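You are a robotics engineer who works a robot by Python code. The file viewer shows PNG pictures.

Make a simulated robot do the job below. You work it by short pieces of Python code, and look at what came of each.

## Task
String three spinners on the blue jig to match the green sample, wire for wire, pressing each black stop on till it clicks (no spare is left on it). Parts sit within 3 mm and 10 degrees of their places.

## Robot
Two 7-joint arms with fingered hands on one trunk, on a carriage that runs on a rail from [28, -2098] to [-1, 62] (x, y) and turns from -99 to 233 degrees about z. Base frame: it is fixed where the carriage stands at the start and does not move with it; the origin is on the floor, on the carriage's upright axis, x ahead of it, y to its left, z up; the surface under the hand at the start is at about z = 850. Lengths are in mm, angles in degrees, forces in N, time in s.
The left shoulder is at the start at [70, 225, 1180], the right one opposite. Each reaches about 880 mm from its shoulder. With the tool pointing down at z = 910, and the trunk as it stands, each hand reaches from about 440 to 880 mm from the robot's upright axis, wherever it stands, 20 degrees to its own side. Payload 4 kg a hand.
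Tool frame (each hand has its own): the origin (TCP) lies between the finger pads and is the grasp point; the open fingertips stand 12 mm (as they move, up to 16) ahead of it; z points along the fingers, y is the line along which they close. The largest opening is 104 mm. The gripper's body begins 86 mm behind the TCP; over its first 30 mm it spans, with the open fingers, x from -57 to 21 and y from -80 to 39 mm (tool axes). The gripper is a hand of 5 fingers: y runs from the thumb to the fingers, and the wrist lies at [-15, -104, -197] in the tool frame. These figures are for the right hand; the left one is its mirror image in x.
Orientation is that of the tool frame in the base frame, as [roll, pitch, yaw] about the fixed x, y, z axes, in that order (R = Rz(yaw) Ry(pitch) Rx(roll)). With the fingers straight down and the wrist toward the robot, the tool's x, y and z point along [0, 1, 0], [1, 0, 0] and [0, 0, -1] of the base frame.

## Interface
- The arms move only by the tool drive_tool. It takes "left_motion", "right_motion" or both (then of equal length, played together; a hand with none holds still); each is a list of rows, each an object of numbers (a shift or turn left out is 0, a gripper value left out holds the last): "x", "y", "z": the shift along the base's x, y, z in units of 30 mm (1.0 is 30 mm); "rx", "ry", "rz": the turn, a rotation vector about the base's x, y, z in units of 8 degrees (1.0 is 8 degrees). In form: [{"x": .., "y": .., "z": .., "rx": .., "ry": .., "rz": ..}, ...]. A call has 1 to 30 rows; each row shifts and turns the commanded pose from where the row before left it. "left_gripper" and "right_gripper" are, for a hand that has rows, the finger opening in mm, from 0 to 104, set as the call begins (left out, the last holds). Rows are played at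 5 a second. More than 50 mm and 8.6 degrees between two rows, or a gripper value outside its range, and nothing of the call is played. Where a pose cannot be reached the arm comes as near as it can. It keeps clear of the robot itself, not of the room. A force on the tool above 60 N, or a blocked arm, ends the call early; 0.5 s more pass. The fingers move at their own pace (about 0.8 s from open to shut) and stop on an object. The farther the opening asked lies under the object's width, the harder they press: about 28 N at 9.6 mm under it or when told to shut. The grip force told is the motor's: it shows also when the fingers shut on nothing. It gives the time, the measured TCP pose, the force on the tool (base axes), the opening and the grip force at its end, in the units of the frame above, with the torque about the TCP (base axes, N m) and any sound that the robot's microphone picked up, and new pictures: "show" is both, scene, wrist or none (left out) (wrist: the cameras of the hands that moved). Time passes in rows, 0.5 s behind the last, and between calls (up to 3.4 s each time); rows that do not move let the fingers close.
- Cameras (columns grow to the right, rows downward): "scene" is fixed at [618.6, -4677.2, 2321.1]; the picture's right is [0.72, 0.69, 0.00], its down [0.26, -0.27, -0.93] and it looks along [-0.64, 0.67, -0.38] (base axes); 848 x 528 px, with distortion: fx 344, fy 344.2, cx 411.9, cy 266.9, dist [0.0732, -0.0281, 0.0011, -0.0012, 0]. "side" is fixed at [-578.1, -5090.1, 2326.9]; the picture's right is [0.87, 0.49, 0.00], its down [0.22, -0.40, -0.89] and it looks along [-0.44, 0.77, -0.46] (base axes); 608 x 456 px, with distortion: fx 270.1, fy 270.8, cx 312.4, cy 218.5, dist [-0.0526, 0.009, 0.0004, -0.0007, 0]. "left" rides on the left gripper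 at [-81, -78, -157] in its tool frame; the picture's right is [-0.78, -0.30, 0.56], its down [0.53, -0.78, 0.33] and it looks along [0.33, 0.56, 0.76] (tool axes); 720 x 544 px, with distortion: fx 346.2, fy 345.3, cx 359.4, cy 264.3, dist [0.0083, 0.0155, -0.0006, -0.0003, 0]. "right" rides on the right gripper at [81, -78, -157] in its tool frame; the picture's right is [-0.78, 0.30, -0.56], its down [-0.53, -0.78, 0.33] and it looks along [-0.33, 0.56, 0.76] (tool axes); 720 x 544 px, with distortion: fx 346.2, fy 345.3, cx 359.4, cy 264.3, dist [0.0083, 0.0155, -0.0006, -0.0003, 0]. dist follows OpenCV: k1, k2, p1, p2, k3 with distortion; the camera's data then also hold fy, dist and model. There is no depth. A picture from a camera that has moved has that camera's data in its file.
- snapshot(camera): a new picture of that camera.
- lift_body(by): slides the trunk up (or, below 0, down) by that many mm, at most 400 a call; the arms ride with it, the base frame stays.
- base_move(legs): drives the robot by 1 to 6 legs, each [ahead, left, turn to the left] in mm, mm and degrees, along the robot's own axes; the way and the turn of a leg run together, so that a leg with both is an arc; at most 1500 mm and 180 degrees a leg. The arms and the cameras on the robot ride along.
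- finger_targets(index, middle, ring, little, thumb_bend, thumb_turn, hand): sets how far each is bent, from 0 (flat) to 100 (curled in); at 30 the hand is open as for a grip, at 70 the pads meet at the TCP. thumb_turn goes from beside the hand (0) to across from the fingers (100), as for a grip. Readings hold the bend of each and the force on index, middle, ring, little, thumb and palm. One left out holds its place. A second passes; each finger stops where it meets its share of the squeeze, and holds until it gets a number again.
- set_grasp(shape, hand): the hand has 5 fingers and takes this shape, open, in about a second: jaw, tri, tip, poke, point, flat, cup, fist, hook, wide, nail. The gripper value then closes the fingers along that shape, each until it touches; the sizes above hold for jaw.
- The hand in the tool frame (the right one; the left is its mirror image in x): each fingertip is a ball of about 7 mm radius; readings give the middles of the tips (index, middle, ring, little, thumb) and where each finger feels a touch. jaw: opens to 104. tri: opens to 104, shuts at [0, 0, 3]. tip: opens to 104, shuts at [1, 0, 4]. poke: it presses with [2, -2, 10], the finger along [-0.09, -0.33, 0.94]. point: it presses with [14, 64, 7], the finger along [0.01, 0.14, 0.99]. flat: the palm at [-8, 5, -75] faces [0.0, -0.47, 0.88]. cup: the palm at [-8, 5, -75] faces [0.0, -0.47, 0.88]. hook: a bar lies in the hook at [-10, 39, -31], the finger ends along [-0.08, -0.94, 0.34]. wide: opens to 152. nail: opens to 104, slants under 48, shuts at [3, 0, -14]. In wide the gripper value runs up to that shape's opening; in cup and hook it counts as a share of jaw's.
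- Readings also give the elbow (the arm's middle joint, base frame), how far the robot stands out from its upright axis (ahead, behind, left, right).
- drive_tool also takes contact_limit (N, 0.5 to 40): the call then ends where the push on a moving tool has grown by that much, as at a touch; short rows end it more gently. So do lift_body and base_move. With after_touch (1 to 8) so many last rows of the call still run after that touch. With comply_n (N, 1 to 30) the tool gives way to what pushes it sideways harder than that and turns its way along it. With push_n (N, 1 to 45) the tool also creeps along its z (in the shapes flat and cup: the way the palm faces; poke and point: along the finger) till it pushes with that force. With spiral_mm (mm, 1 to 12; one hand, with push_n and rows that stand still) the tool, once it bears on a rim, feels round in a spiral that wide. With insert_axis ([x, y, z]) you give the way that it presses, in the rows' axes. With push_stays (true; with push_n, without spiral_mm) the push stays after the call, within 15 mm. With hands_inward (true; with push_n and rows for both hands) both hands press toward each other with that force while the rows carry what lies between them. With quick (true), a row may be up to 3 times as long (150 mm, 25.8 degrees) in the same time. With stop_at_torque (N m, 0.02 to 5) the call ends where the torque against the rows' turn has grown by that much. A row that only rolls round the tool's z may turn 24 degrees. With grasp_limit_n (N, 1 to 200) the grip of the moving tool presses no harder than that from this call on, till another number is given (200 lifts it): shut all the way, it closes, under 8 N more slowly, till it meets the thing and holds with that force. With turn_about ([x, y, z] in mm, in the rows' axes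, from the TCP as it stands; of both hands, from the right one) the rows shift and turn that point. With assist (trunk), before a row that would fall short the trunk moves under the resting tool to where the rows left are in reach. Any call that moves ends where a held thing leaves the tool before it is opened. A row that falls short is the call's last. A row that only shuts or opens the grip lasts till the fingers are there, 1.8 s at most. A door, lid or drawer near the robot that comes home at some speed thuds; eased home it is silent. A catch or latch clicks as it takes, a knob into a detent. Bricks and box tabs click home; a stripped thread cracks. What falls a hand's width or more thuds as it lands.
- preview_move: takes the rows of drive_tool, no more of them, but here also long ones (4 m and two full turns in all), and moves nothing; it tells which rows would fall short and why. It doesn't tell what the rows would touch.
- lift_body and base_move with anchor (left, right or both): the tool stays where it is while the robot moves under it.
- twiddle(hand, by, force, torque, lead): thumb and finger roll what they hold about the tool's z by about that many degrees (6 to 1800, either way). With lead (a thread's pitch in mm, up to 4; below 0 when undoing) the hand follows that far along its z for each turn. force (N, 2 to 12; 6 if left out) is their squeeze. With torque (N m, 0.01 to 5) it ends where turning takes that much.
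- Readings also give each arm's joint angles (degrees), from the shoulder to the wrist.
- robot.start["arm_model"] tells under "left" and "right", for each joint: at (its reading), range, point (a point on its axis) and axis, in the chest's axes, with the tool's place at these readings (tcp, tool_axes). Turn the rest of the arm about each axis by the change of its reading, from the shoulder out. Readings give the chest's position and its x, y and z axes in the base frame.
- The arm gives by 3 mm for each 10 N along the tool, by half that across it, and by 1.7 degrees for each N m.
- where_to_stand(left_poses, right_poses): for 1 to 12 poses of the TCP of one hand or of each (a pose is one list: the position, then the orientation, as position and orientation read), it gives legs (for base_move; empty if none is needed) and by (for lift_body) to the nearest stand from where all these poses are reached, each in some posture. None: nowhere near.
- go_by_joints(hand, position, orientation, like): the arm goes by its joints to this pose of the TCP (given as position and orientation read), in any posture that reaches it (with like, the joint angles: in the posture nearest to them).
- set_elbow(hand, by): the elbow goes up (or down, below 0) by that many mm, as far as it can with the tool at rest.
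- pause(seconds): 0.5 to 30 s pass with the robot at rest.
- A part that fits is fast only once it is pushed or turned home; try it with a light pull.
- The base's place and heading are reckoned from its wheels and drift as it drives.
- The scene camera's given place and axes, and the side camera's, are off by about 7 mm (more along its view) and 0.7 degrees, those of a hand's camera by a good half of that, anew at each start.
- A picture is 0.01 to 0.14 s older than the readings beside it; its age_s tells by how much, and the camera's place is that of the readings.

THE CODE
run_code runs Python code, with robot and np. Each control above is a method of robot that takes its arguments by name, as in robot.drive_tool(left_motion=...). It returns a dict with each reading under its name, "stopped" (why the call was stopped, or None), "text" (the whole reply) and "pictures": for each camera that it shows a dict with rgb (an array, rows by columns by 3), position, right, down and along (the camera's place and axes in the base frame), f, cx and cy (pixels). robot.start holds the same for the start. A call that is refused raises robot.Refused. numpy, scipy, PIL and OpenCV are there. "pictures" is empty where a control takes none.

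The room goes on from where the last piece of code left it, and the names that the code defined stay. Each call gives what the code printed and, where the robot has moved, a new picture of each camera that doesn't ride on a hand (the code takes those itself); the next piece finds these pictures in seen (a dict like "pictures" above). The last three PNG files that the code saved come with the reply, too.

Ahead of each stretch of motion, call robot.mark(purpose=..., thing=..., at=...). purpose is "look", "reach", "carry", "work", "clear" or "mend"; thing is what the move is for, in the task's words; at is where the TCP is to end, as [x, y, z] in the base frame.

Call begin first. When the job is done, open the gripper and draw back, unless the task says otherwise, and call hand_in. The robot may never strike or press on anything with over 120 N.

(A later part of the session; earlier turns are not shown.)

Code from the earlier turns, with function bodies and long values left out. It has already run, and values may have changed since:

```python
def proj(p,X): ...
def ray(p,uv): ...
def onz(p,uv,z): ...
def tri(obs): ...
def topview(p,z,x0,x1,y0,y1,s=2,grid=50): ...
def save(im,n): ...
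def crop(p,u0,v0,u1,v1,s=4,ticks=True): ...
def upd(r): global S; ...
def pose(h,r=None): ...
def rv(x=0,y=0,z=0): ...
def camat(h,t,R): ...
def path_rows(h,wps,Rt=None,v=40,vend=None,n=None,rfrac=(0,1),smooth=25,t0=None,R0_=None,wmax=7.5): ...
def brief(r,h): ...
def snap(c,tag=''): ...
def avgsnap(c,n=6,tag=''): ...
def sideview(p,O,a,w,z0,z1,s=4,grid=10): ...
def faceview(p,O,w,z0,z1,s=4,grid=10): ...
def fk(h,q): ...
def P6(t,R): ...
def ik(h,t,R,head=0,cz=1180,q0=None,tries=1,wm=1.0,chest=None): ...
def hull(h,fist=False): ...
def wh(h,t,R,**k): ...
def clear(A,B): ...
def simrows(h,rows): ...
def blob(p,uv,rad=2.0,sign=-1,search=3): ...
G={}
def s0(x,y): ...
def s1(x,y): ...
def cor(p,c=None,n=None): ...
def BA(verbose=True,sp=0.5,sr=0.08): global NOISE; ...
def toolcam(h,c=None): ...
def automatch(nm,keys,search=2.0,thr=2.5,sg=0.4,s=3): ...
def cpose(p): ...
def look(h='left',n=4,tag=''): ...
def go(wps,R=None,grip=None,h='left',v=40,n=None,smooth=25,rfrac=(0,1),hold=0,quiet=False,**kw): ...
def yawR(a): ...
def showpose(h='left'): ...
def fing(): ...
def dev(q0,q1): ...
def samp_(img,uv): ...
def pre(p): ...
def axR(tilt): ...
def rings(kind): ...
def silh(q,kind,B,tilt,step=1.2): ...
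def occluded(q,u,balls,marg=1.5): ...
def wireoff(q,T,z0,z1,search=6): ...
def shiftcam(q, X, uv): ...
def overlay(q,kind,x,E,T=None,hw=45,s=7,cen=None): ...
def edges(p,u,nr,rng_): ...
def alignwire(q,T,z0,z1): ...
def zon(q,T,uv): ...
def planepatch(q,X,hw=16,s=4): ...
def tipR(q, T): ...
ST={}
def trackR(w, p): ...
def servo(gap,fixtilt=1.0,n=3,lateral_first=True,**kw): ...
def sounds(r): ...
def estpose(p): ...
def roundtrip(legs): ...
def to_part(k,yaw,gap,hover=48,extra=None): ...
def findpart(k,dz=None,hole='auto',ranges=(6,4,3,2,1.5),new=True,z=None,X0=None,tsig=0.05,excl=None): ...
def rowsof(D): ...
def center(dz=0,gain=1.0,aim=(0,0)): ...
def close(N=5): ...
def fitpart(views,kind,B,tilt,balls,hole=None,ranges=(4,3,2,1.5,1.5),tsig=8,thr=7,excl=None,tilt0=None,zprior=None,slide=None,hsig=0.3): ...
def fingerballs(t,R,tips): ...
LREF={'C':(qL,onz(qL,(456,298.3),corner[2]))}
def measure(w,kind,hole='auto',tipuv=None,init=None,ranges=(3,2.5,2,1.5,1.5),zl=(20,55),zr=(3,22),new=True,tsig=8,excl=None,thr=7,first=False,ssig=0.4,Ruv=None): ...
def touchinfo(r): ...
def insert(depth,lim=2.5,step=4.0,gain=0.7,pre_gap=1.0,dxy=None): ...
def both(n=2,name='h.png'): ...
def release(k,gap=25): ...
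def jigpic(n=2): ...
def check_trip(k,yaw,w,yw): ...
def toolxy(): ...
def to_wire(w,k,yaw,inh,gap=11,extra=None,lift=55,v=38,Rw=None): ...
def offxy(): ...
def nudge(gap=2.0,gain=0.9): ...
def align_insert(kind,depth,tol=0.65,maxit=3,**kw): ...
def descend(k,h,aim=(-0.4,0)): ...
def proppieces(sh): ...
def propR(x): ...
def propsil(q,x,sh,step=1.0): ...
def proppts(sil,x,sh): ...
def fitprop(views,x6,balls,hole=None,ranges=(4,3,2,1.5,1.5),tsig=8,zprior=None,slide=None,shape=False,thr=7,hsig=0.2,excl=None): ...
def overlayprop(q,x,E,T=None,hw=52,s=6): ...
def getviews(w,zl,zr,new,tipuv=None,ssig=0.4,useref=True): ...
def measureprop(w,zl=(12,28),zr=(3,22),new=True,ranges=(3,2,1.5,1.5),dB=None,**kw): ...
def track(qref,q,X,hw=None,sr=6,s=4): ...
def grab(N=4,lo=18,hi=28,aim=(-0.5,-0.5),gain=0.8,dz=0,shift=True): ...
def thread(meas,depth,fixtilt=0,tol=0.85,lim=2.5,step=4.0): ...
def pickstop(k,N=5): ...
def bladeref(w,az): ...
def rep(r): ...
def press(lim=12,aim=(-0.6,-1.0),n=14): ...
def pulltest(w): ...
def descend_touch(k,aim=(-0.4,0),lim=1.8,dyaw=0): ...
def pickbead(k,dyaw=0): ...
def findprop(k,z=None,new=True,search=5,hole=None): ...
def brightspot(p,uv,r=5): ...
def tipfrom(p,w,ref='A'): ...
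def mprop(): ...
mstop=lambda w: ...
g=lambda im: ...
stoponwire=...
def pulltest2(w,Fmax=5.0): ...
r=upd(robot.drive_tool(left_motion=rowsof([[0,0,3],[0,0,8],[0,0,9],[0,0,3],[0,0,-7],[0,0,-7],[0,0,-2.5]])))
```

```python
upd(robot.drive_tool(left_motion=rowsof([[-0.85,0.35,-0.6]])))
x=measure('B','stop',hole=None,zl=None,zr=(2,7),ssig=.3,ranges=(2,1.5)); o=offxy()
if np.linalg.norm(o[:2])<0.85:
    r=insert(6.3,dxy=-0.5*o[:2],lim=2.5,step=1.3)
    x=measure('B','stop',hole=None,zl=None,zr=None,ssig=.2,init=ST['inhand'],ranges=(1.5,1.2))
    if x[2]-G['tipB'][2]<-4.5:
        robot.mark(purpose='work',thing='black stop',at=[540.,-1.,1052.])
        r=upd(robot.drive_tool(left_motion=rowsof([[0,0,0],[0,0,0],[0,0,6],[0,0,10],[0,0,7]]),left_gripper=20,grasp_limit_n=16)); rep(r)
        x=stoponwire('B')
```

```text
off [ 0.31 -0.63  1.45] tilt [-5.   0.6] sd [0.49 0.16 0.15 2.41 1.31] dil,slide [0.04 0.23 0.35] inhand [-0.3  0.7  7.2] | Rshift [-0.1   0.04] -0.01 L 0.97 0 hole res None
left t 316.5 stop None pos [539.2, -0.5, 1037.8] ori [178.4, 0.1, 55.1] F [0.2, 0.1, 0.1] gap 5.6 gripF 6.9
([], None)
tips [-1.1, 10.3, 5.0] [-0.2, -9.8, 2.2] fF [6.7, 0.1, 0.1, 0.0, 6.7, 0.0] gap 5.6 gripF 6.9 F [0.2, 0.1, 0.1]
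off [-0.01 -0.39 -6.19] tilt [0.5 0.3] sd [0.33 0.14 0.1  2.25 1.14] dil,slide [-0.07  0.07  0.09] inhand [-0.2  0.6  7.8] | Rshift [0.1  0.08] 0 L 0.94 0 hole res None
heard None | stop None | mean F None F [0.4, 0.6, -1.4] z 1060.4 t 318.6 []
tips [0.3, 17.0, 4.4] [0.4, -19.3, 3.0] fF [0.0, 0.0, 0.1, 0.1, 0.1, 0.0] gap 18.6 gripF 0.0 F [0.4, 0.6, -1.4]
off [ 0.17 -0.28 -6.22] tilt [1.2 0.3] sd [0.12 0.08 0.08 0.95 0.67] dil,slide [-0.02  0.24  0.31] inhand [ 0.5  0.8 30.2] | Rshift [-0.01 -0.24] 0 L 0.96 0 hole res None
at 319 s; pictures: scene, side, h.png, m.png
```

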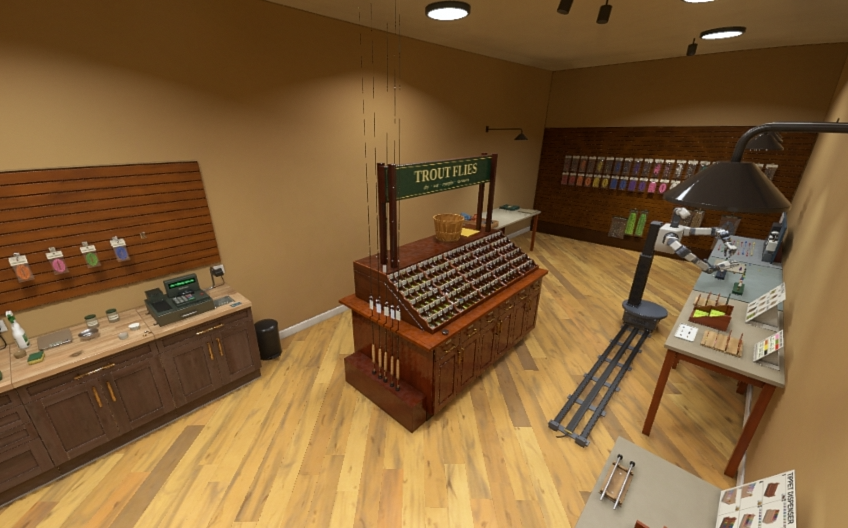

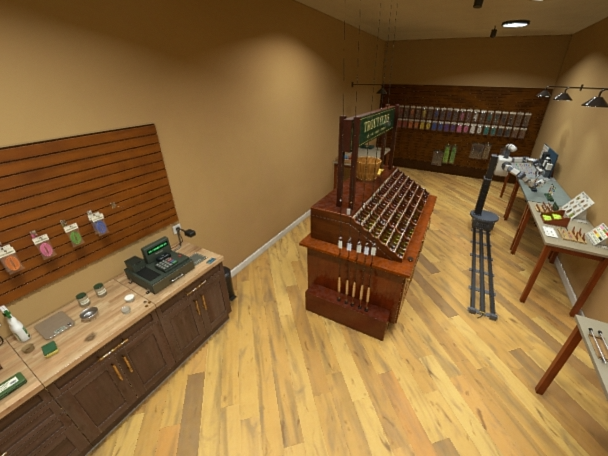

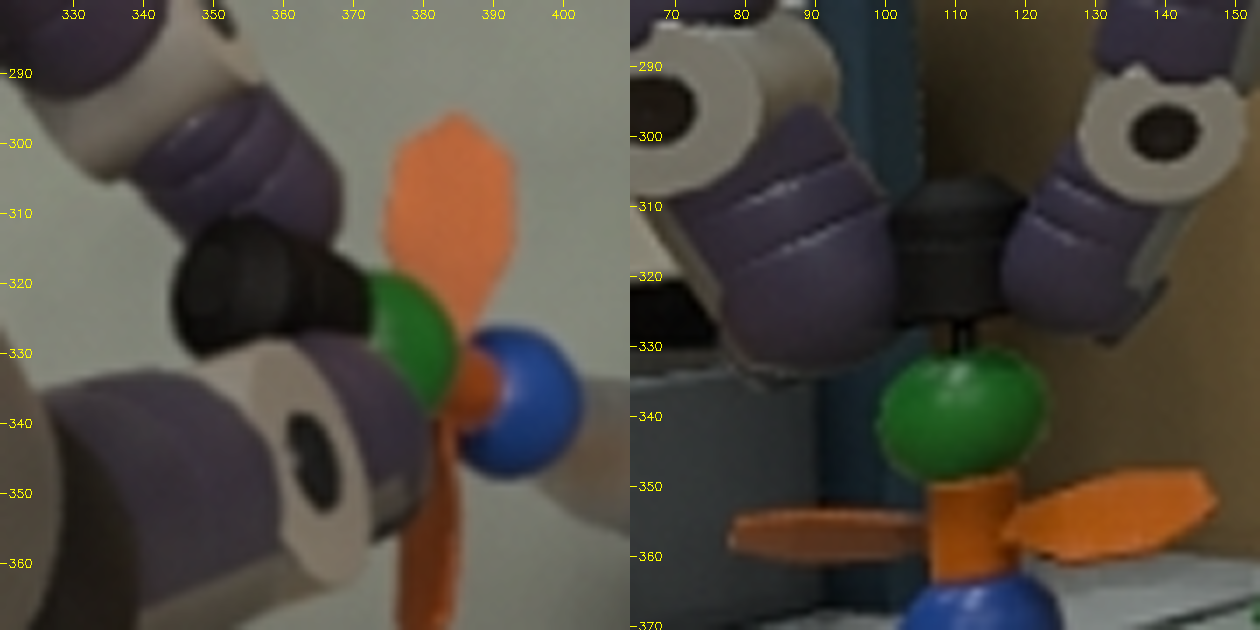

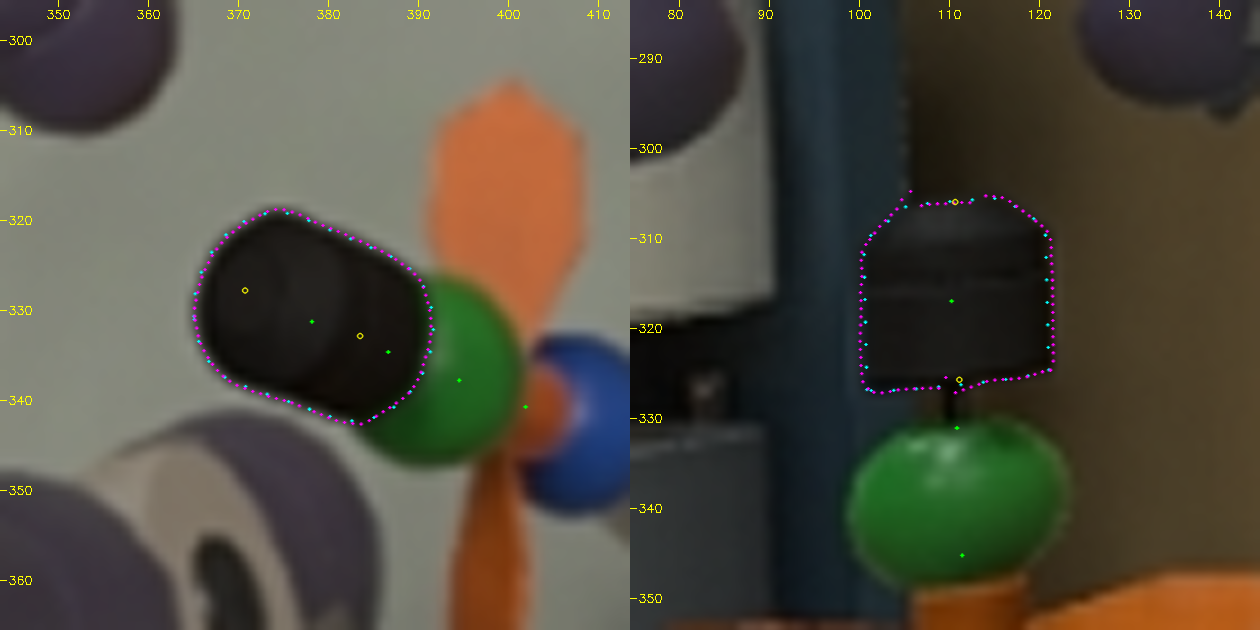

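```python
r=press(7,aim=(-0.2,-1.5),n=20)
if r.get('heard') is None:
    r=upd(robot.drive_tool(left_motion=rowsof([[0,0,-0.8]]*14),contact_limit=14)); rep(r); both()
```

```text
heard None | stop stopped in row 16 (left hand): the force on the tool changed by as much as was asked; the commanded pose now lies on the row's line, as far along as the tool got | mean F None F [0.7, 0.2, 2.2] z 1053.8 t 322.3 ['stopped in row 16 (left hand)']
tips [-2.6, 3.6, 4.1] [2.1, -3.8, 1.5] fF [0.0, 0.0, 0.0, 0.1, 0.0, 0.1] gap 0.3 gripF 15.6 F [0.7, 0.2, 2.2]
None
heard None | stop None | mean F None F [-1.4, 2.0, 14.2] z 1049.3 t 325.2 []
tips [-1.9, 5.4, 4.6] [2.4, -3.3, 3.0] fF [0.0, 0.1, 0.0, 0.1, 17.4, 0.0] gap 0.3 gripF 5.4 F [-1.4, 2.0, 14.2]
at 325 s; pictures: scene, side, h.png
```

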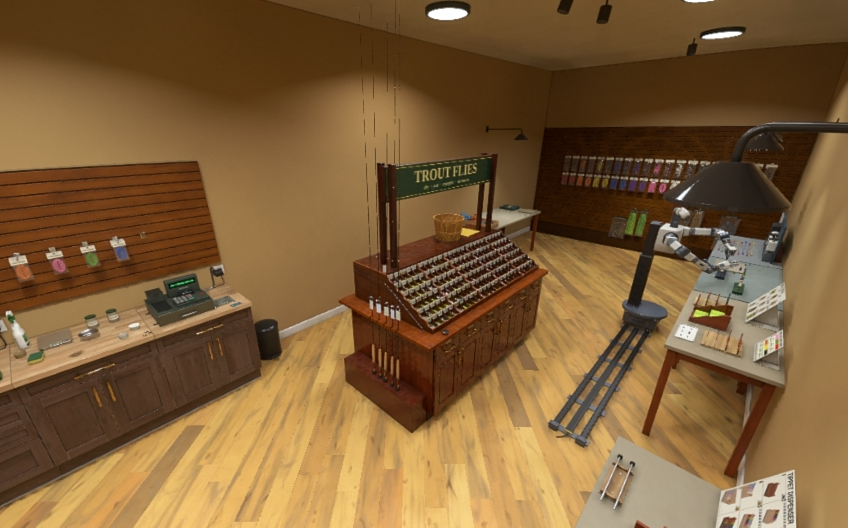

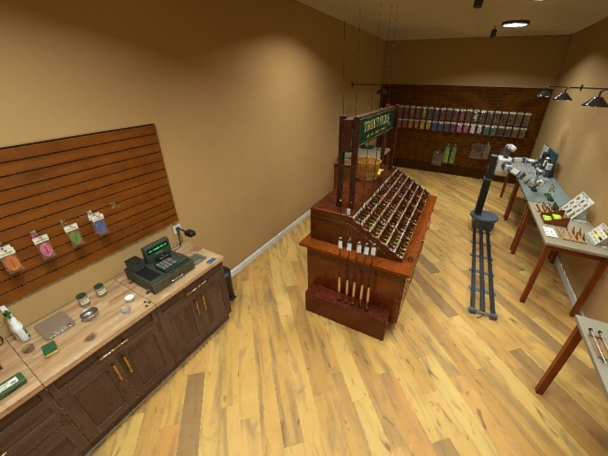

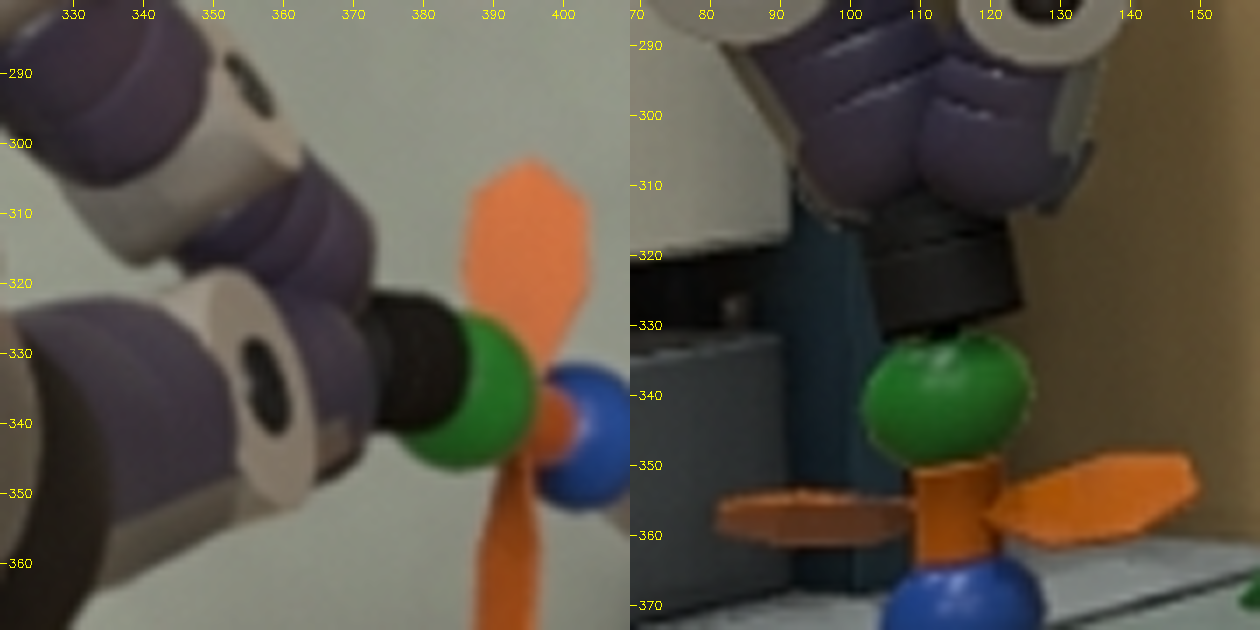

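```python
robot.mark(purpose='mend',thing='black stop',at=[540.,-1.,1057.])
r=upd(robot.drive_tool(left_motion=rowsof([[0,0,4],[0,0,4.5],[0,0,4.5]]))); rep(r)
pl=look('left',3); pr=look('right',3)
save(g(np.hstack([crop(pl,335,295,405,365,9),crop(pr,75,275,145,345,9)])),'h.png')
```

```text
heard None | stop None | mean F None F [-0.3, 0.2, -0.5] z 1054.1 t 326.3 []
tips [-1.8, 4.1, 3.1] [2.4, -5.1, 4.0] fF [0.0, 0.1, 0.0, 0.0, 0.1, 0.0] gap 0.3 gripF 8.5 F [-0.3, 0.2, -0.5]
at 326 s; pictures: scene, side, h.png
```

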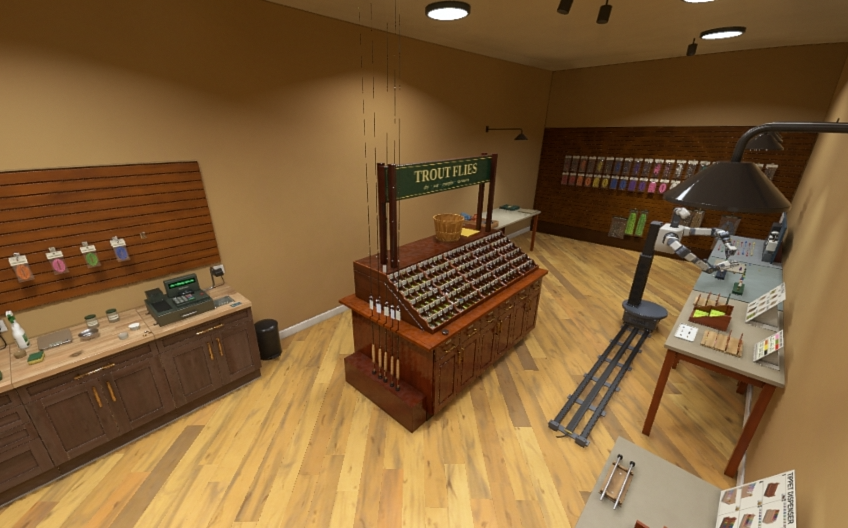

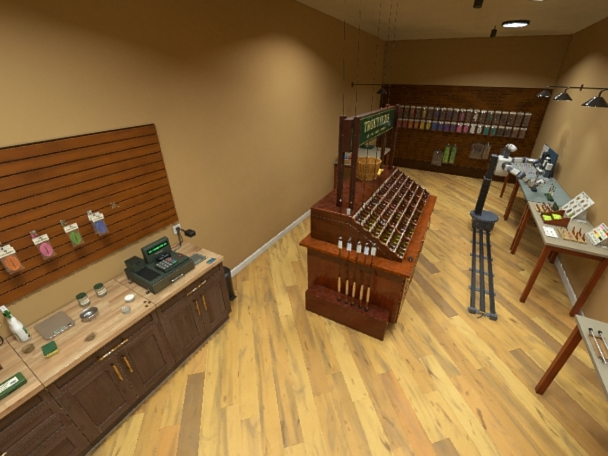

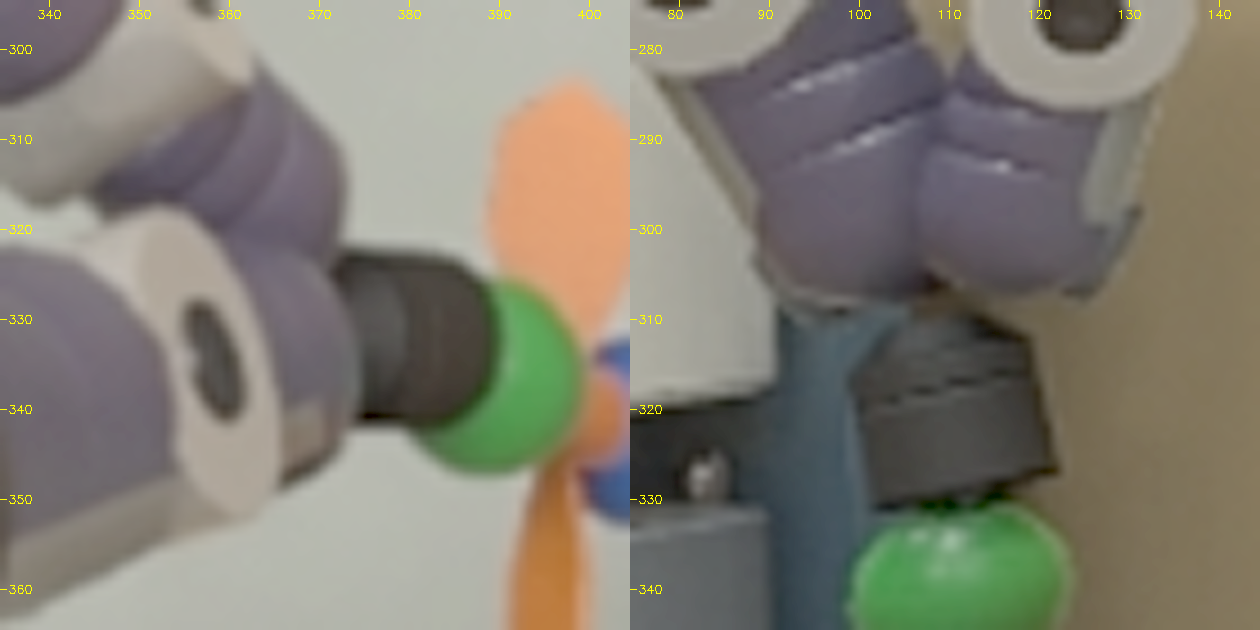

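```python
r=upd(robot.drive_tool(left_motion=[dict(x=0)],left_gripper=22)); rep(r)
w='B'; T=G['tipB']; ST['pL']=look(tag='m'+w); ST['pR']=look('right',tag='m'+w); p=ST['pL']; pre(p)
q=cor(p); t_,R_=estpose(p); q['position']=t_+R_.apply(toolcam('left')['position']); qL,sc=track(LREF[w][0],q,LREF[w][1])
tl=qL['position']-R_.apply(toolcam('left')['position']); B0=R_.inv().apply(T+[0.3,-1,-8.4]-tl)
x=measure(w,'stop',hole=None,zl=None,zr=None,ssig=.2,init=(B0,R_.inv().apply(axR([-3,9]).apply([0,0,1.]))),ranges=(2,1.5,1.2),new=False,tsig=30)
save(g(np.hstack([crop(ST['pL'],345,300,405,360,10),crop(ST['pR'],80,290,140,350,10)])),'h.png')
```

```text
heard None | stop None | mean F [0.36, 0.06, -0.04] F [-0.4, -0.5, -0.4] z 1054.1 t 327.5 []
tips [0.2, 18.5, 4.6] [0.2, -19.1, 3.1] fF [0.0, 0.0, 0.0, 0.1, 0.0, 0.0] gap 21.8 gripF 0.0 F [-0.4, -0.5, -0.4]
off [ 0.46 -0.54 -9.21] tilt [-3.4 10. ] sd [0.14 0.11 0.11 1.14 0.91] dil,slide [ 0.08  0.64 -0.1 ] inhand [-0.4 -0.3 26.9] | Rshift [0.01 0.1 ] 0 L 0.96 0 hole res None
at 328 s; pictures: scene, side, m.png, h.png
```

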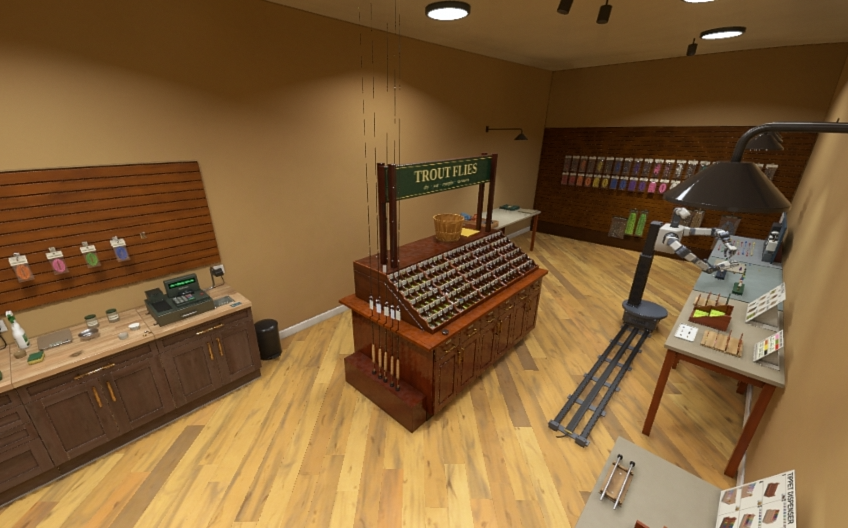

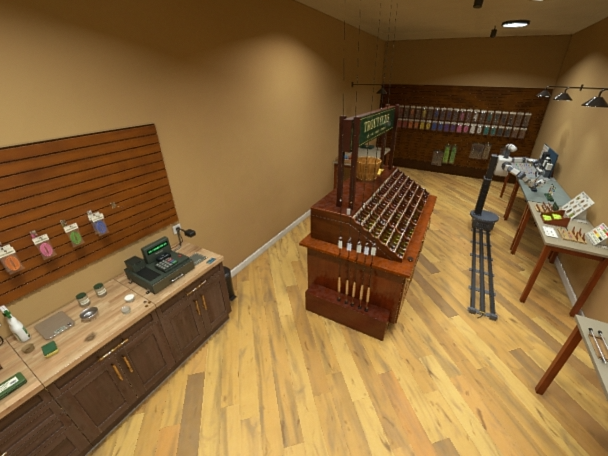

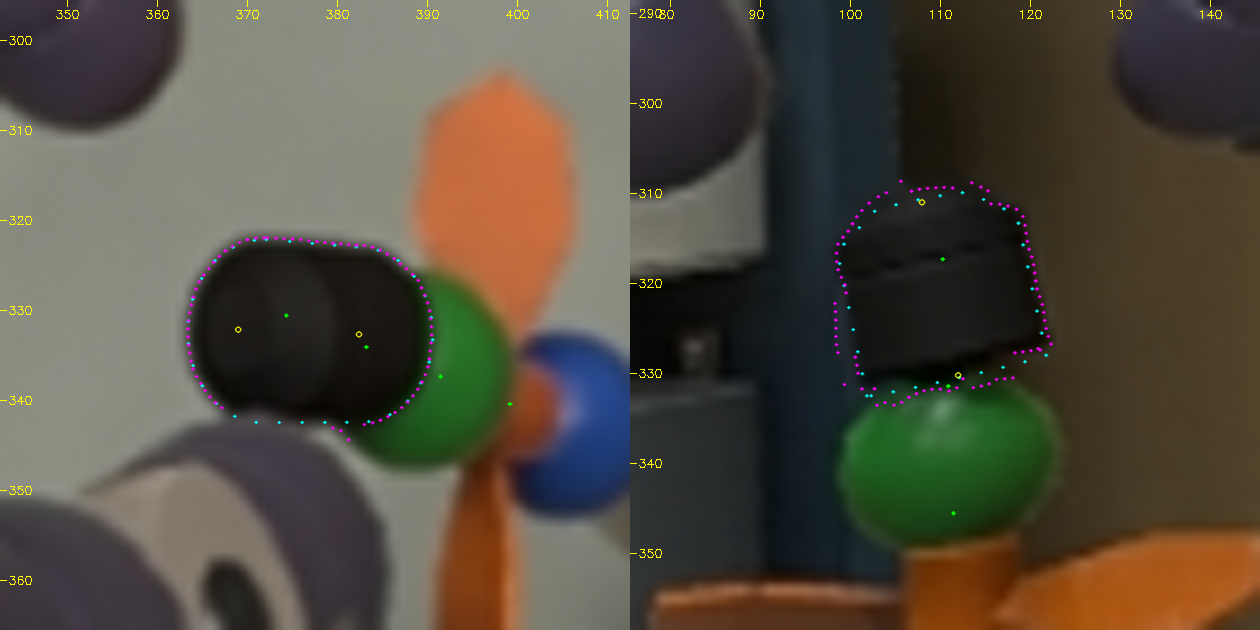

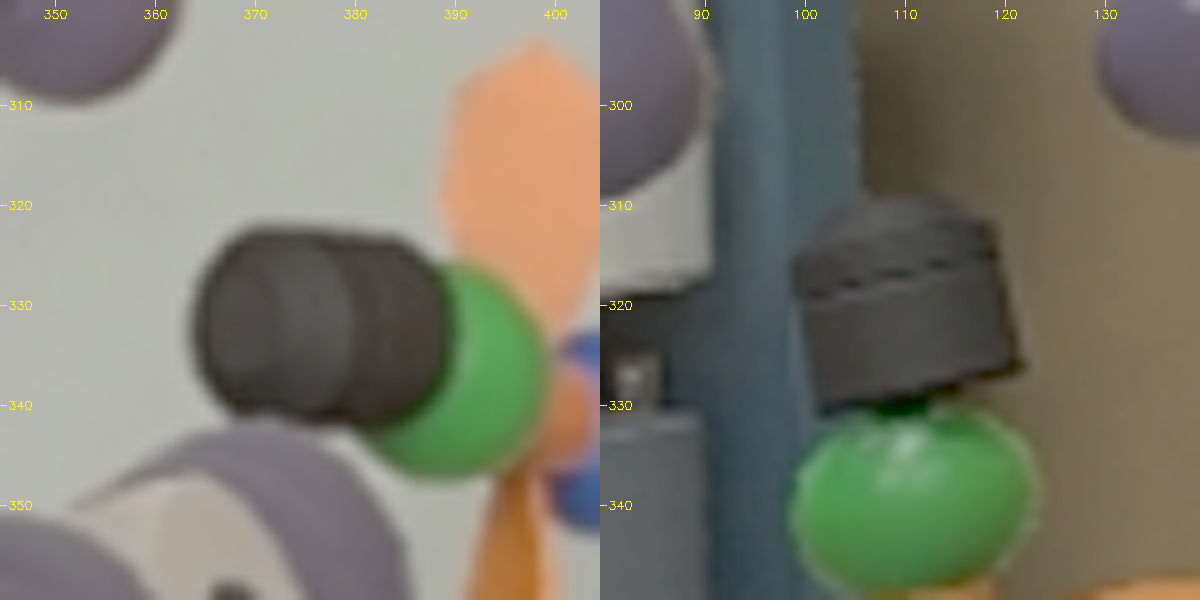

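```python
robot.mark(purpose='mend',thing='black stop',at=[540.,-1.,1038.])
x=ST['x']; C=x[:3]+axR(x[3:5]).apply([0,0,6.0]); tl,Rl=ST['tl'],ST['Rl']
d=C-(tl+Rl.apply([-0.4,-0.3,3.6])); d[2]+=0.7; print(d)
r=upd(robot.drive_tool(left_motion=rowsof([[d[0]/2,d[1]/2,d[2]*.25],[d[0]/2,d[1]/2,d[2]*.3],[0,0,d[2]*.3],[0,0,d[2]*.15]]),contact_limit=4)); rep(r)
r=upd(robot.drive_tool(left_motion=[dict(x=0)]*5,left_gripper=0,grasp_limit_n=8)); rep(r); p0=look('right',2); l0=look('left',2)
r=upd(robot.drive_tool(left_motion=rowsof([[0,0,1]]*2+[[0,0,0]]*3))); rep(r); p1=look('right',2); l1=look('left',2)
save(g(np.hstack([crop(pp,80,290,140,350,10) for pp in(p0,p1)])),'h.png'); save(g(np.hstack([crop(pp,335,295,395,355,10) for pp in(l0,l1)])),'g.png')
```

```text
[  0.21356373   0.64123222 -16.64580082]
heard None | stop None | mean F None F [-0.4, 0.1, -0.9] z 1038.1 t 328.7 []
tips [0.2, 18.5, 4.6] [0.2, -19.1, 3.1] fF [0.0, 0.0, 0.0, 0.0, 0.1, 0.0] gap 22.1 gripF 0.2 F [-0.4, 0.1, -0.9]
heard None | stop None | mean F [0.76, -0.26, 0.03] F [0.8, -1.7, -0.5] z 1038.1 t 330.7 []
tips [-1.6, 8.1, 3.4] [0.1, -12.3, 2.6] fF [8.0, 0.0, 0.0, 0.1, 6.7, 0.1] gap 5.7 gripF 8.1 F [0.8, -1.7, -0.5]
heard None | stop None | mean F [0.46, -0.5, -0.27] F [1.5, -1.7, 0.4] z 1040.3 t 331.8 []
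tips [-1.6, 8.1, 3.4] [0.1, -12.3, 2.6] fF [8.3, 0.1, 0.0, 0.0, 6.6, 0.1] gap 5.6 gripF 7.7 F [1.5, -1.7, 0.4]
at 332 s; pictures: scene, side, h.png, g.png
```

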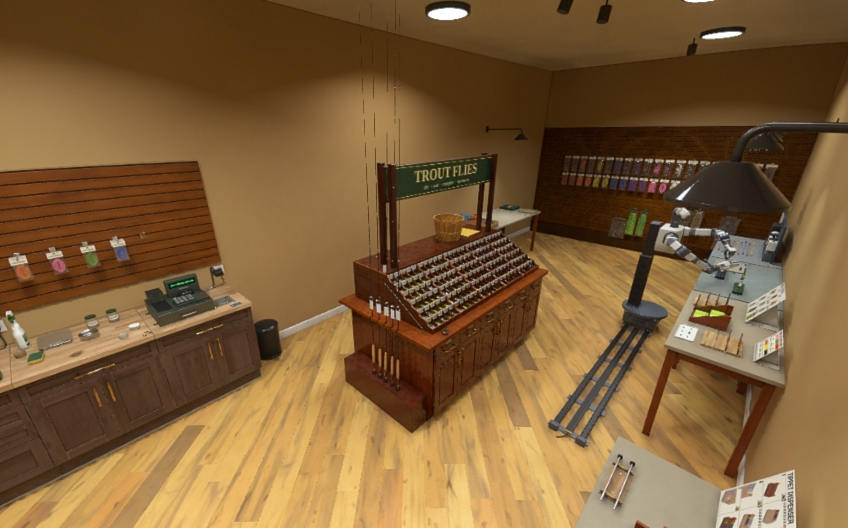

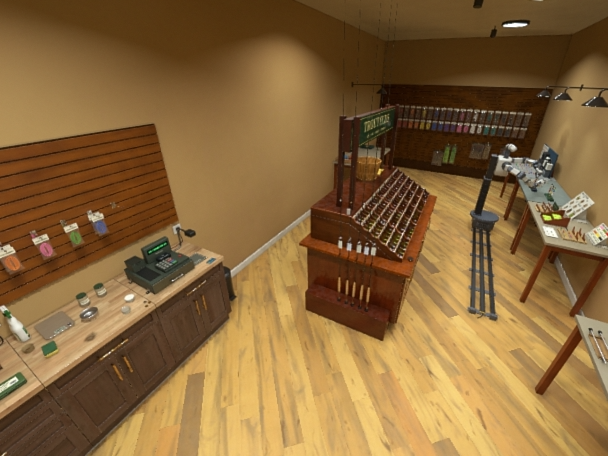

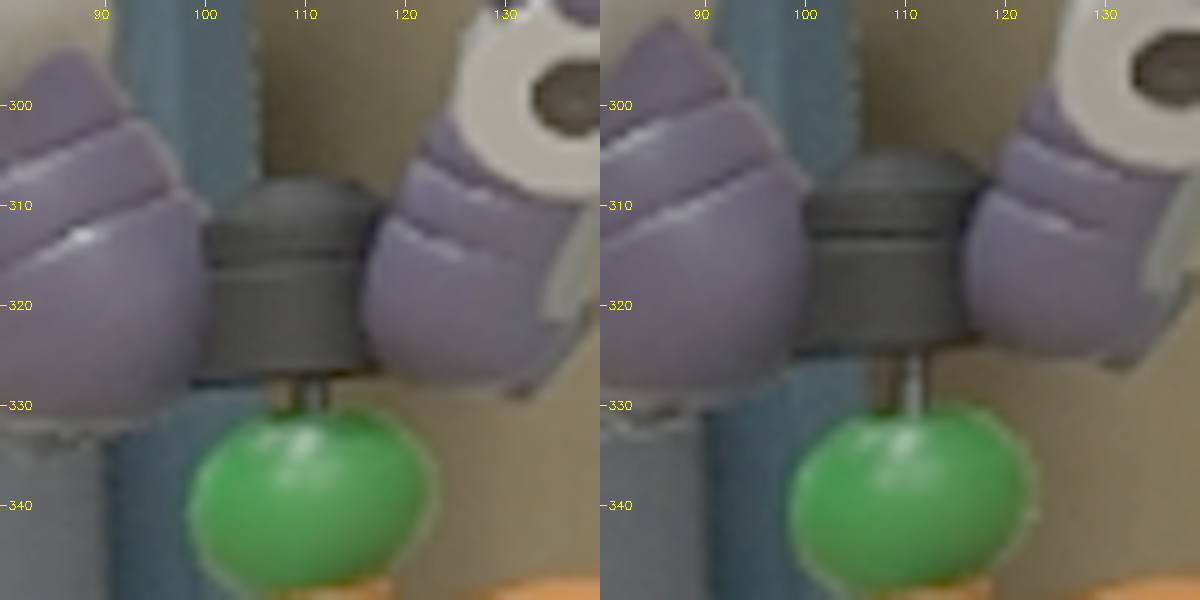

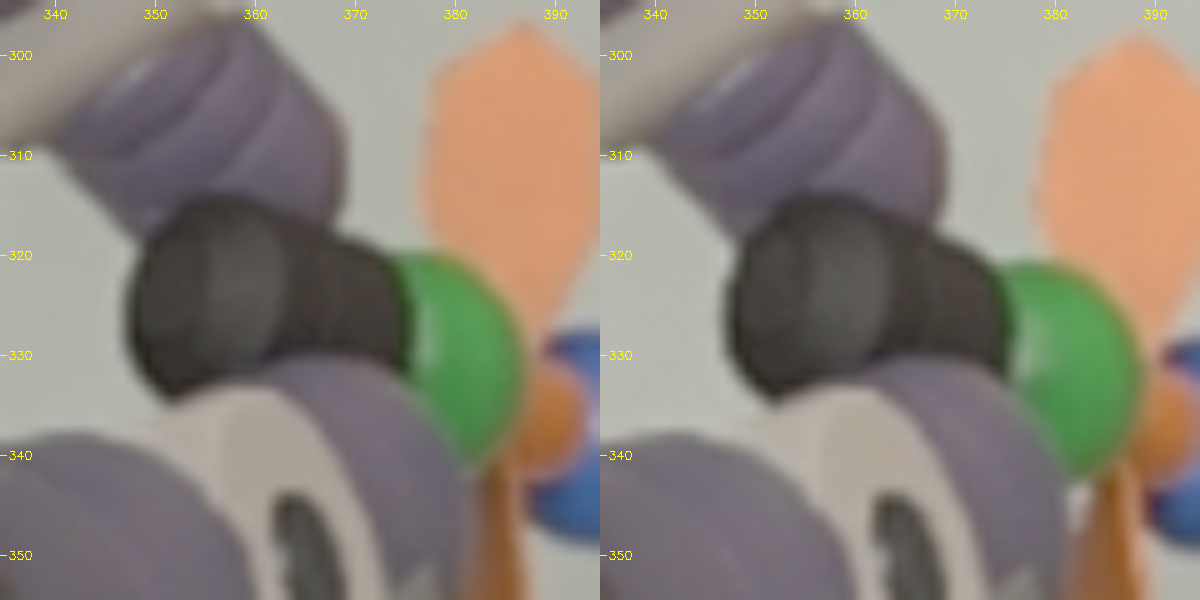

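```python
robot.mark(purpose='work',thing='black stop',at=[540.,-1.,1036.])
r=upd(robot.drive_tool(left_motion=rowsof([[0.3,-0.3,0],[0,0,0],[0,0,0],[0,0,0]]),left_gripper=0,grasp_limit_n=24)); rep(r); print(r.get('left_touch')); p0=look('right',2); l0=look('left',2)
save(g(np.hstack([crop(l0,335,295,395,355,10),crop(p0,80,290,140,350,10)])),'h.png')
```

```text
heard None | stop None | mean F [0.38, -0.95, -0.32] F [1.1, 1.0, -0.1] z 1039.8 t 333.1 []
tips [-1.6, 8.1, 3.4] [-4.3, -9.9, 2.1] fF [22.5, 0.1, 0.0, 0.0, 21.8, 0.0] gap 3.6 gripF 24.2 F [1.1, 1.0, -0.1]
[[-2.4, 2.7, 3.3], None, None, None, [-3.4, -6.2, 2.1]]
at 333 s; pictures: scene, side, h.png
```

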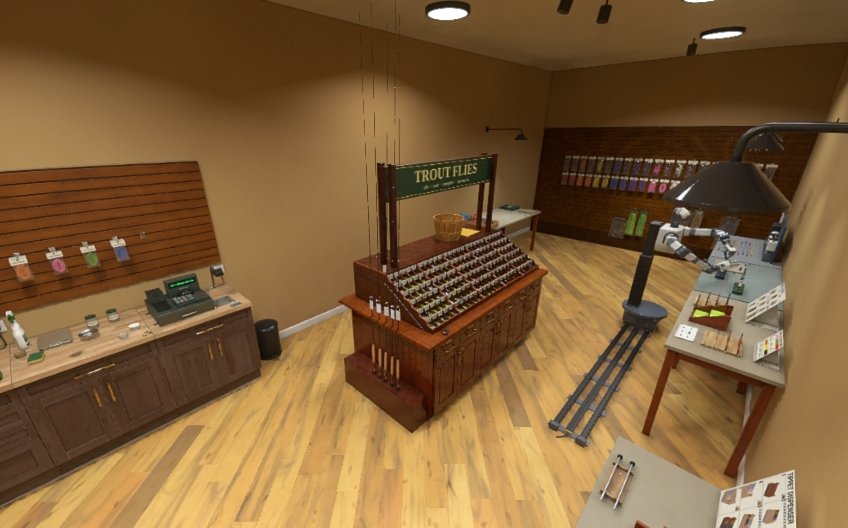

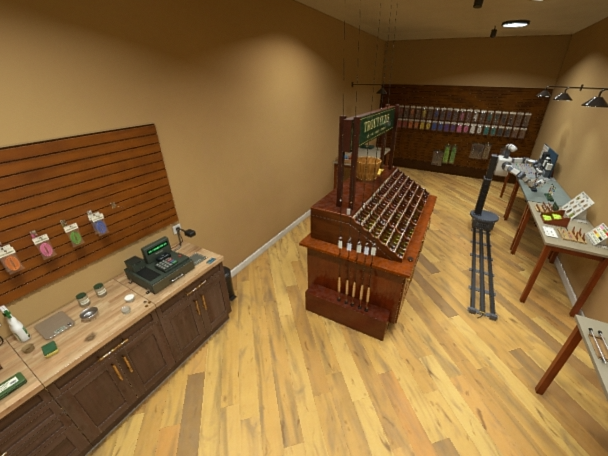

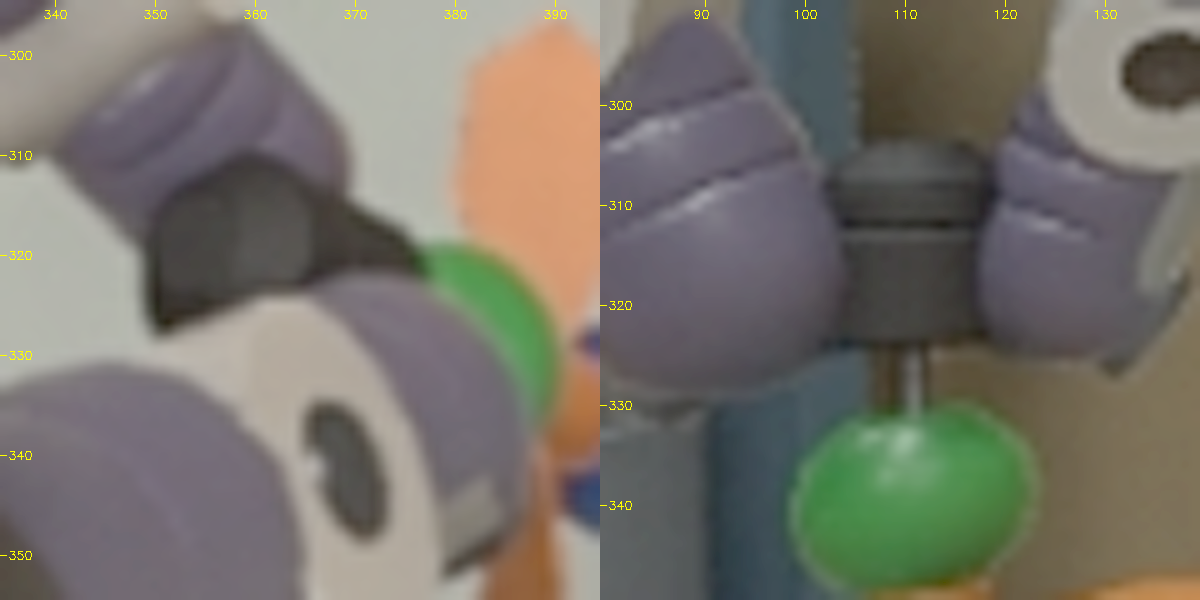

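```python
w='B'; T=G['tipB']; ST['pL']=look(tag='m'+w); ST['pR']=look('right',tag='m'+w); p=ST['pL']; pre(p)
q=cor(p); t_,R_=estpose(p); q['position']=t_+R_.apply(toolcam('left')['position']); qL,sc=track(LREF[w][0],q,LREF[w][1])
tl=qL['position']-R_.apply(toolcam('left')['position']); B0=R_.inv().apply(T+[0.3,-0.3,-4.6]-tl)
x=measure(w,'stop',hole=None,zl=None,zr=None,ssig=.2,init=(B0,R_.inv().apply(axR([0,-2]).apply([0,0,1.]))),ranges=(2,1.5,1.2),new=False,tsig=30)
X,_=tri([(ST['qL'],np.array([355.3,317.3])),(ST['qR'],np.array([111.0,303.6]))]); print('top',(X-T).round(2))
```

```text
off [-0.5  -0.23 -4.59] tilt [ 4.1 -3.8] sd [0.4  0.14 0.11 2.7  1.28] dil,slide [-0.01  0.04  0.07] inhand [-3.  -1.6  7.3] | Rshift [-0.14  0.09] 0 L 0.95 0 hole res None
top [-0.04 -1.77  9.61]
at 333 s; pictures: m.png
```

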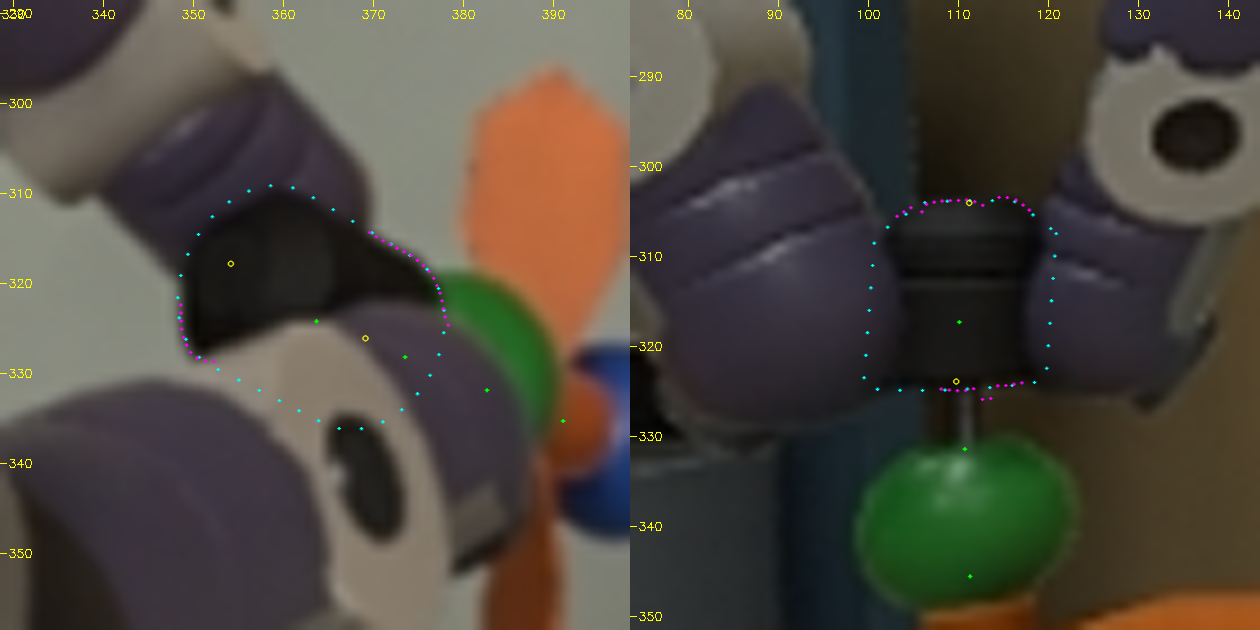

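```python
r=upd(robot.drive_tool(left_motion=rowsof([[0,0.4,-0.8],[0,0.3,-0.8]]+[[0,0,-0.8]]*9),contact_limit=13)); rep(r); print(r.get('left_touch'))
p0=look('right',2); l0=look('left',2)
save(g(np.hstack([crop(l0,335,295,395,355,10),crop(p0,80,290,140,350,10)])),'h.png')
```

```text
heard snap | stop None | mean F None F [-0.7, -0.4, 9.5] z 1035.9 t 335.6 []
tips [-1.4, 6.9, 4.4] [1.3, -11.7, 2.0] fF [24.4, 0.1, 0.1, 0.0, 24.3, 0.0] gap 3.1 gripF 23.5 F [-0.7, -0.4, 9.5]
[[-0.7, 4.1, 3.8], None, None, None, [-0.2, -6.3, 2.5]]
at 336 s; pictures: scene, side, h.png
```

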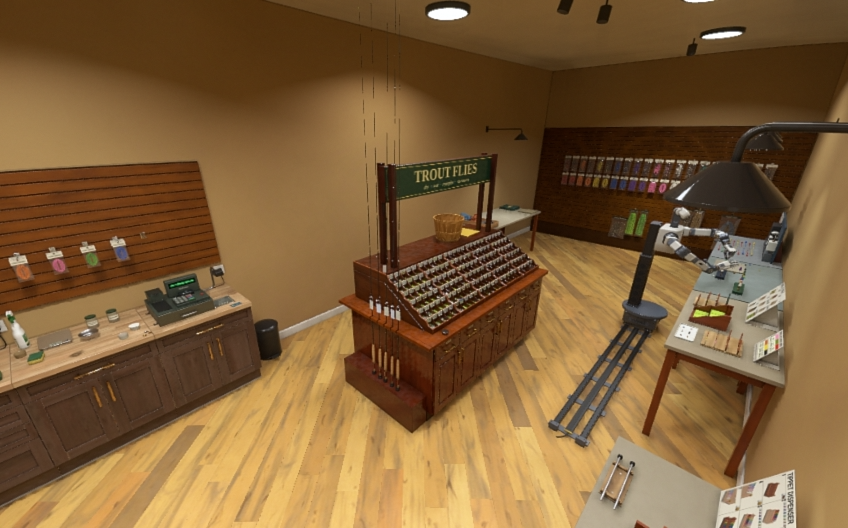

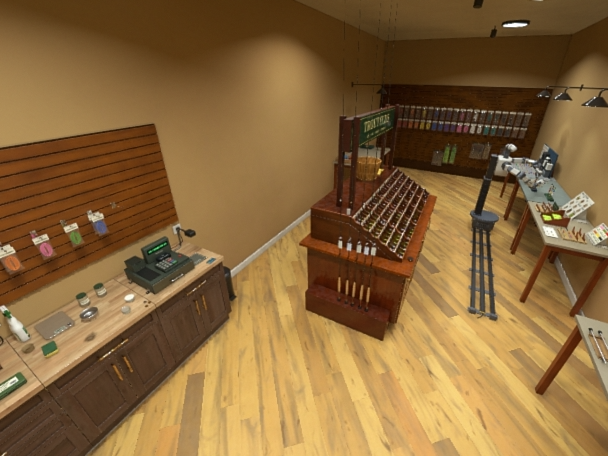

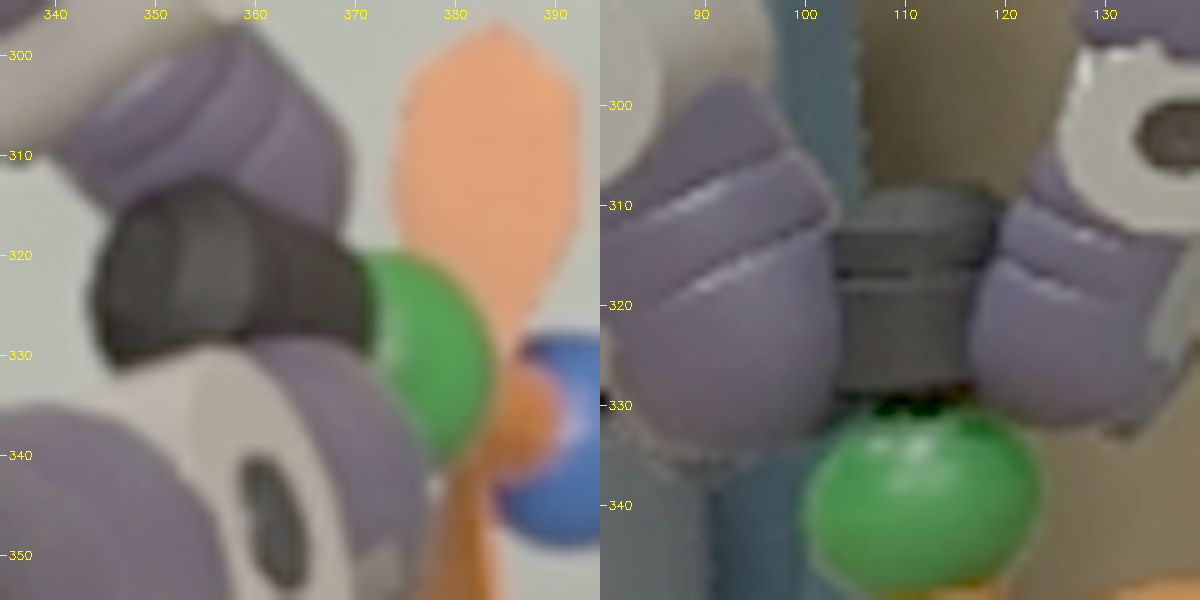

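```python
r=upd(robot.drive_tool(left_motion=rowsof([[0,0,2.2]]*2+[[0,0,0]]*3),left_gripper=0,grasp_limit_n=12)); rep(r); p0=look('right',2)
for i in range(7):
    F=-r['left_mean force'][2]; print('pull',F)
    if r.get('heard') or F>5.5: break
    dz=1.0 if F<2 else 0.6
    r=upd(robot.drive_tool(left_motion=rowsof([[0,0,dz]]+[[0,0,0]]*3))); rep(r)
p1=look('right',2); save(g(np.hstack([crop(pp,80,290,140,350,10) for pp in(p0,p1)])),'h.png')
```

```text
heard None | stop None | mean F [-2.47, -4.04, 1.48] F [-8.1, -10.5, 0.9] z 1034.6 t 337.1 []
tips [-2.7, 2.9, 2.7] [3.1, -11.5, 1.9] fF [19.1, 0.0, 0.1, 0.0, 9.8, 0.0] gap 4.9 gripF 12.0 F [-8.1, -10.5, 0.9]
pull -1.48
heard None | stop None | mean F [-5.72, -12.36, -0.19] F [-6.0, -12.1, 0.1] z 1033.8 t 338.1 []
tips [-2.0, 1.0, 2.3] [-3.3, -7.2, 0.2] fF [13.4, 0.0, 0.0, 0.0, 6.6, 0.0] gap 4.9 gripF 12.1 F [-6.0, -12.1, 0.1]
pull 0.19
heard pop | stop None | mean F [-7.0, -12.58, 0.18] F [-7.2, -12.3, 0.5] z 1037.7 t 339.0 []
tips [-2.0, 1.0, 2.3] [-3.2, -6.1, 0.7] fF [17.7, 0.0, 0.0, 0.1, 0.0, 0.0] gap 4.6 gripF 12.0 F [-7.2, -12.3, 0.5]
pull -0.18
at 339 s; pictures: scene, side, h.png
```

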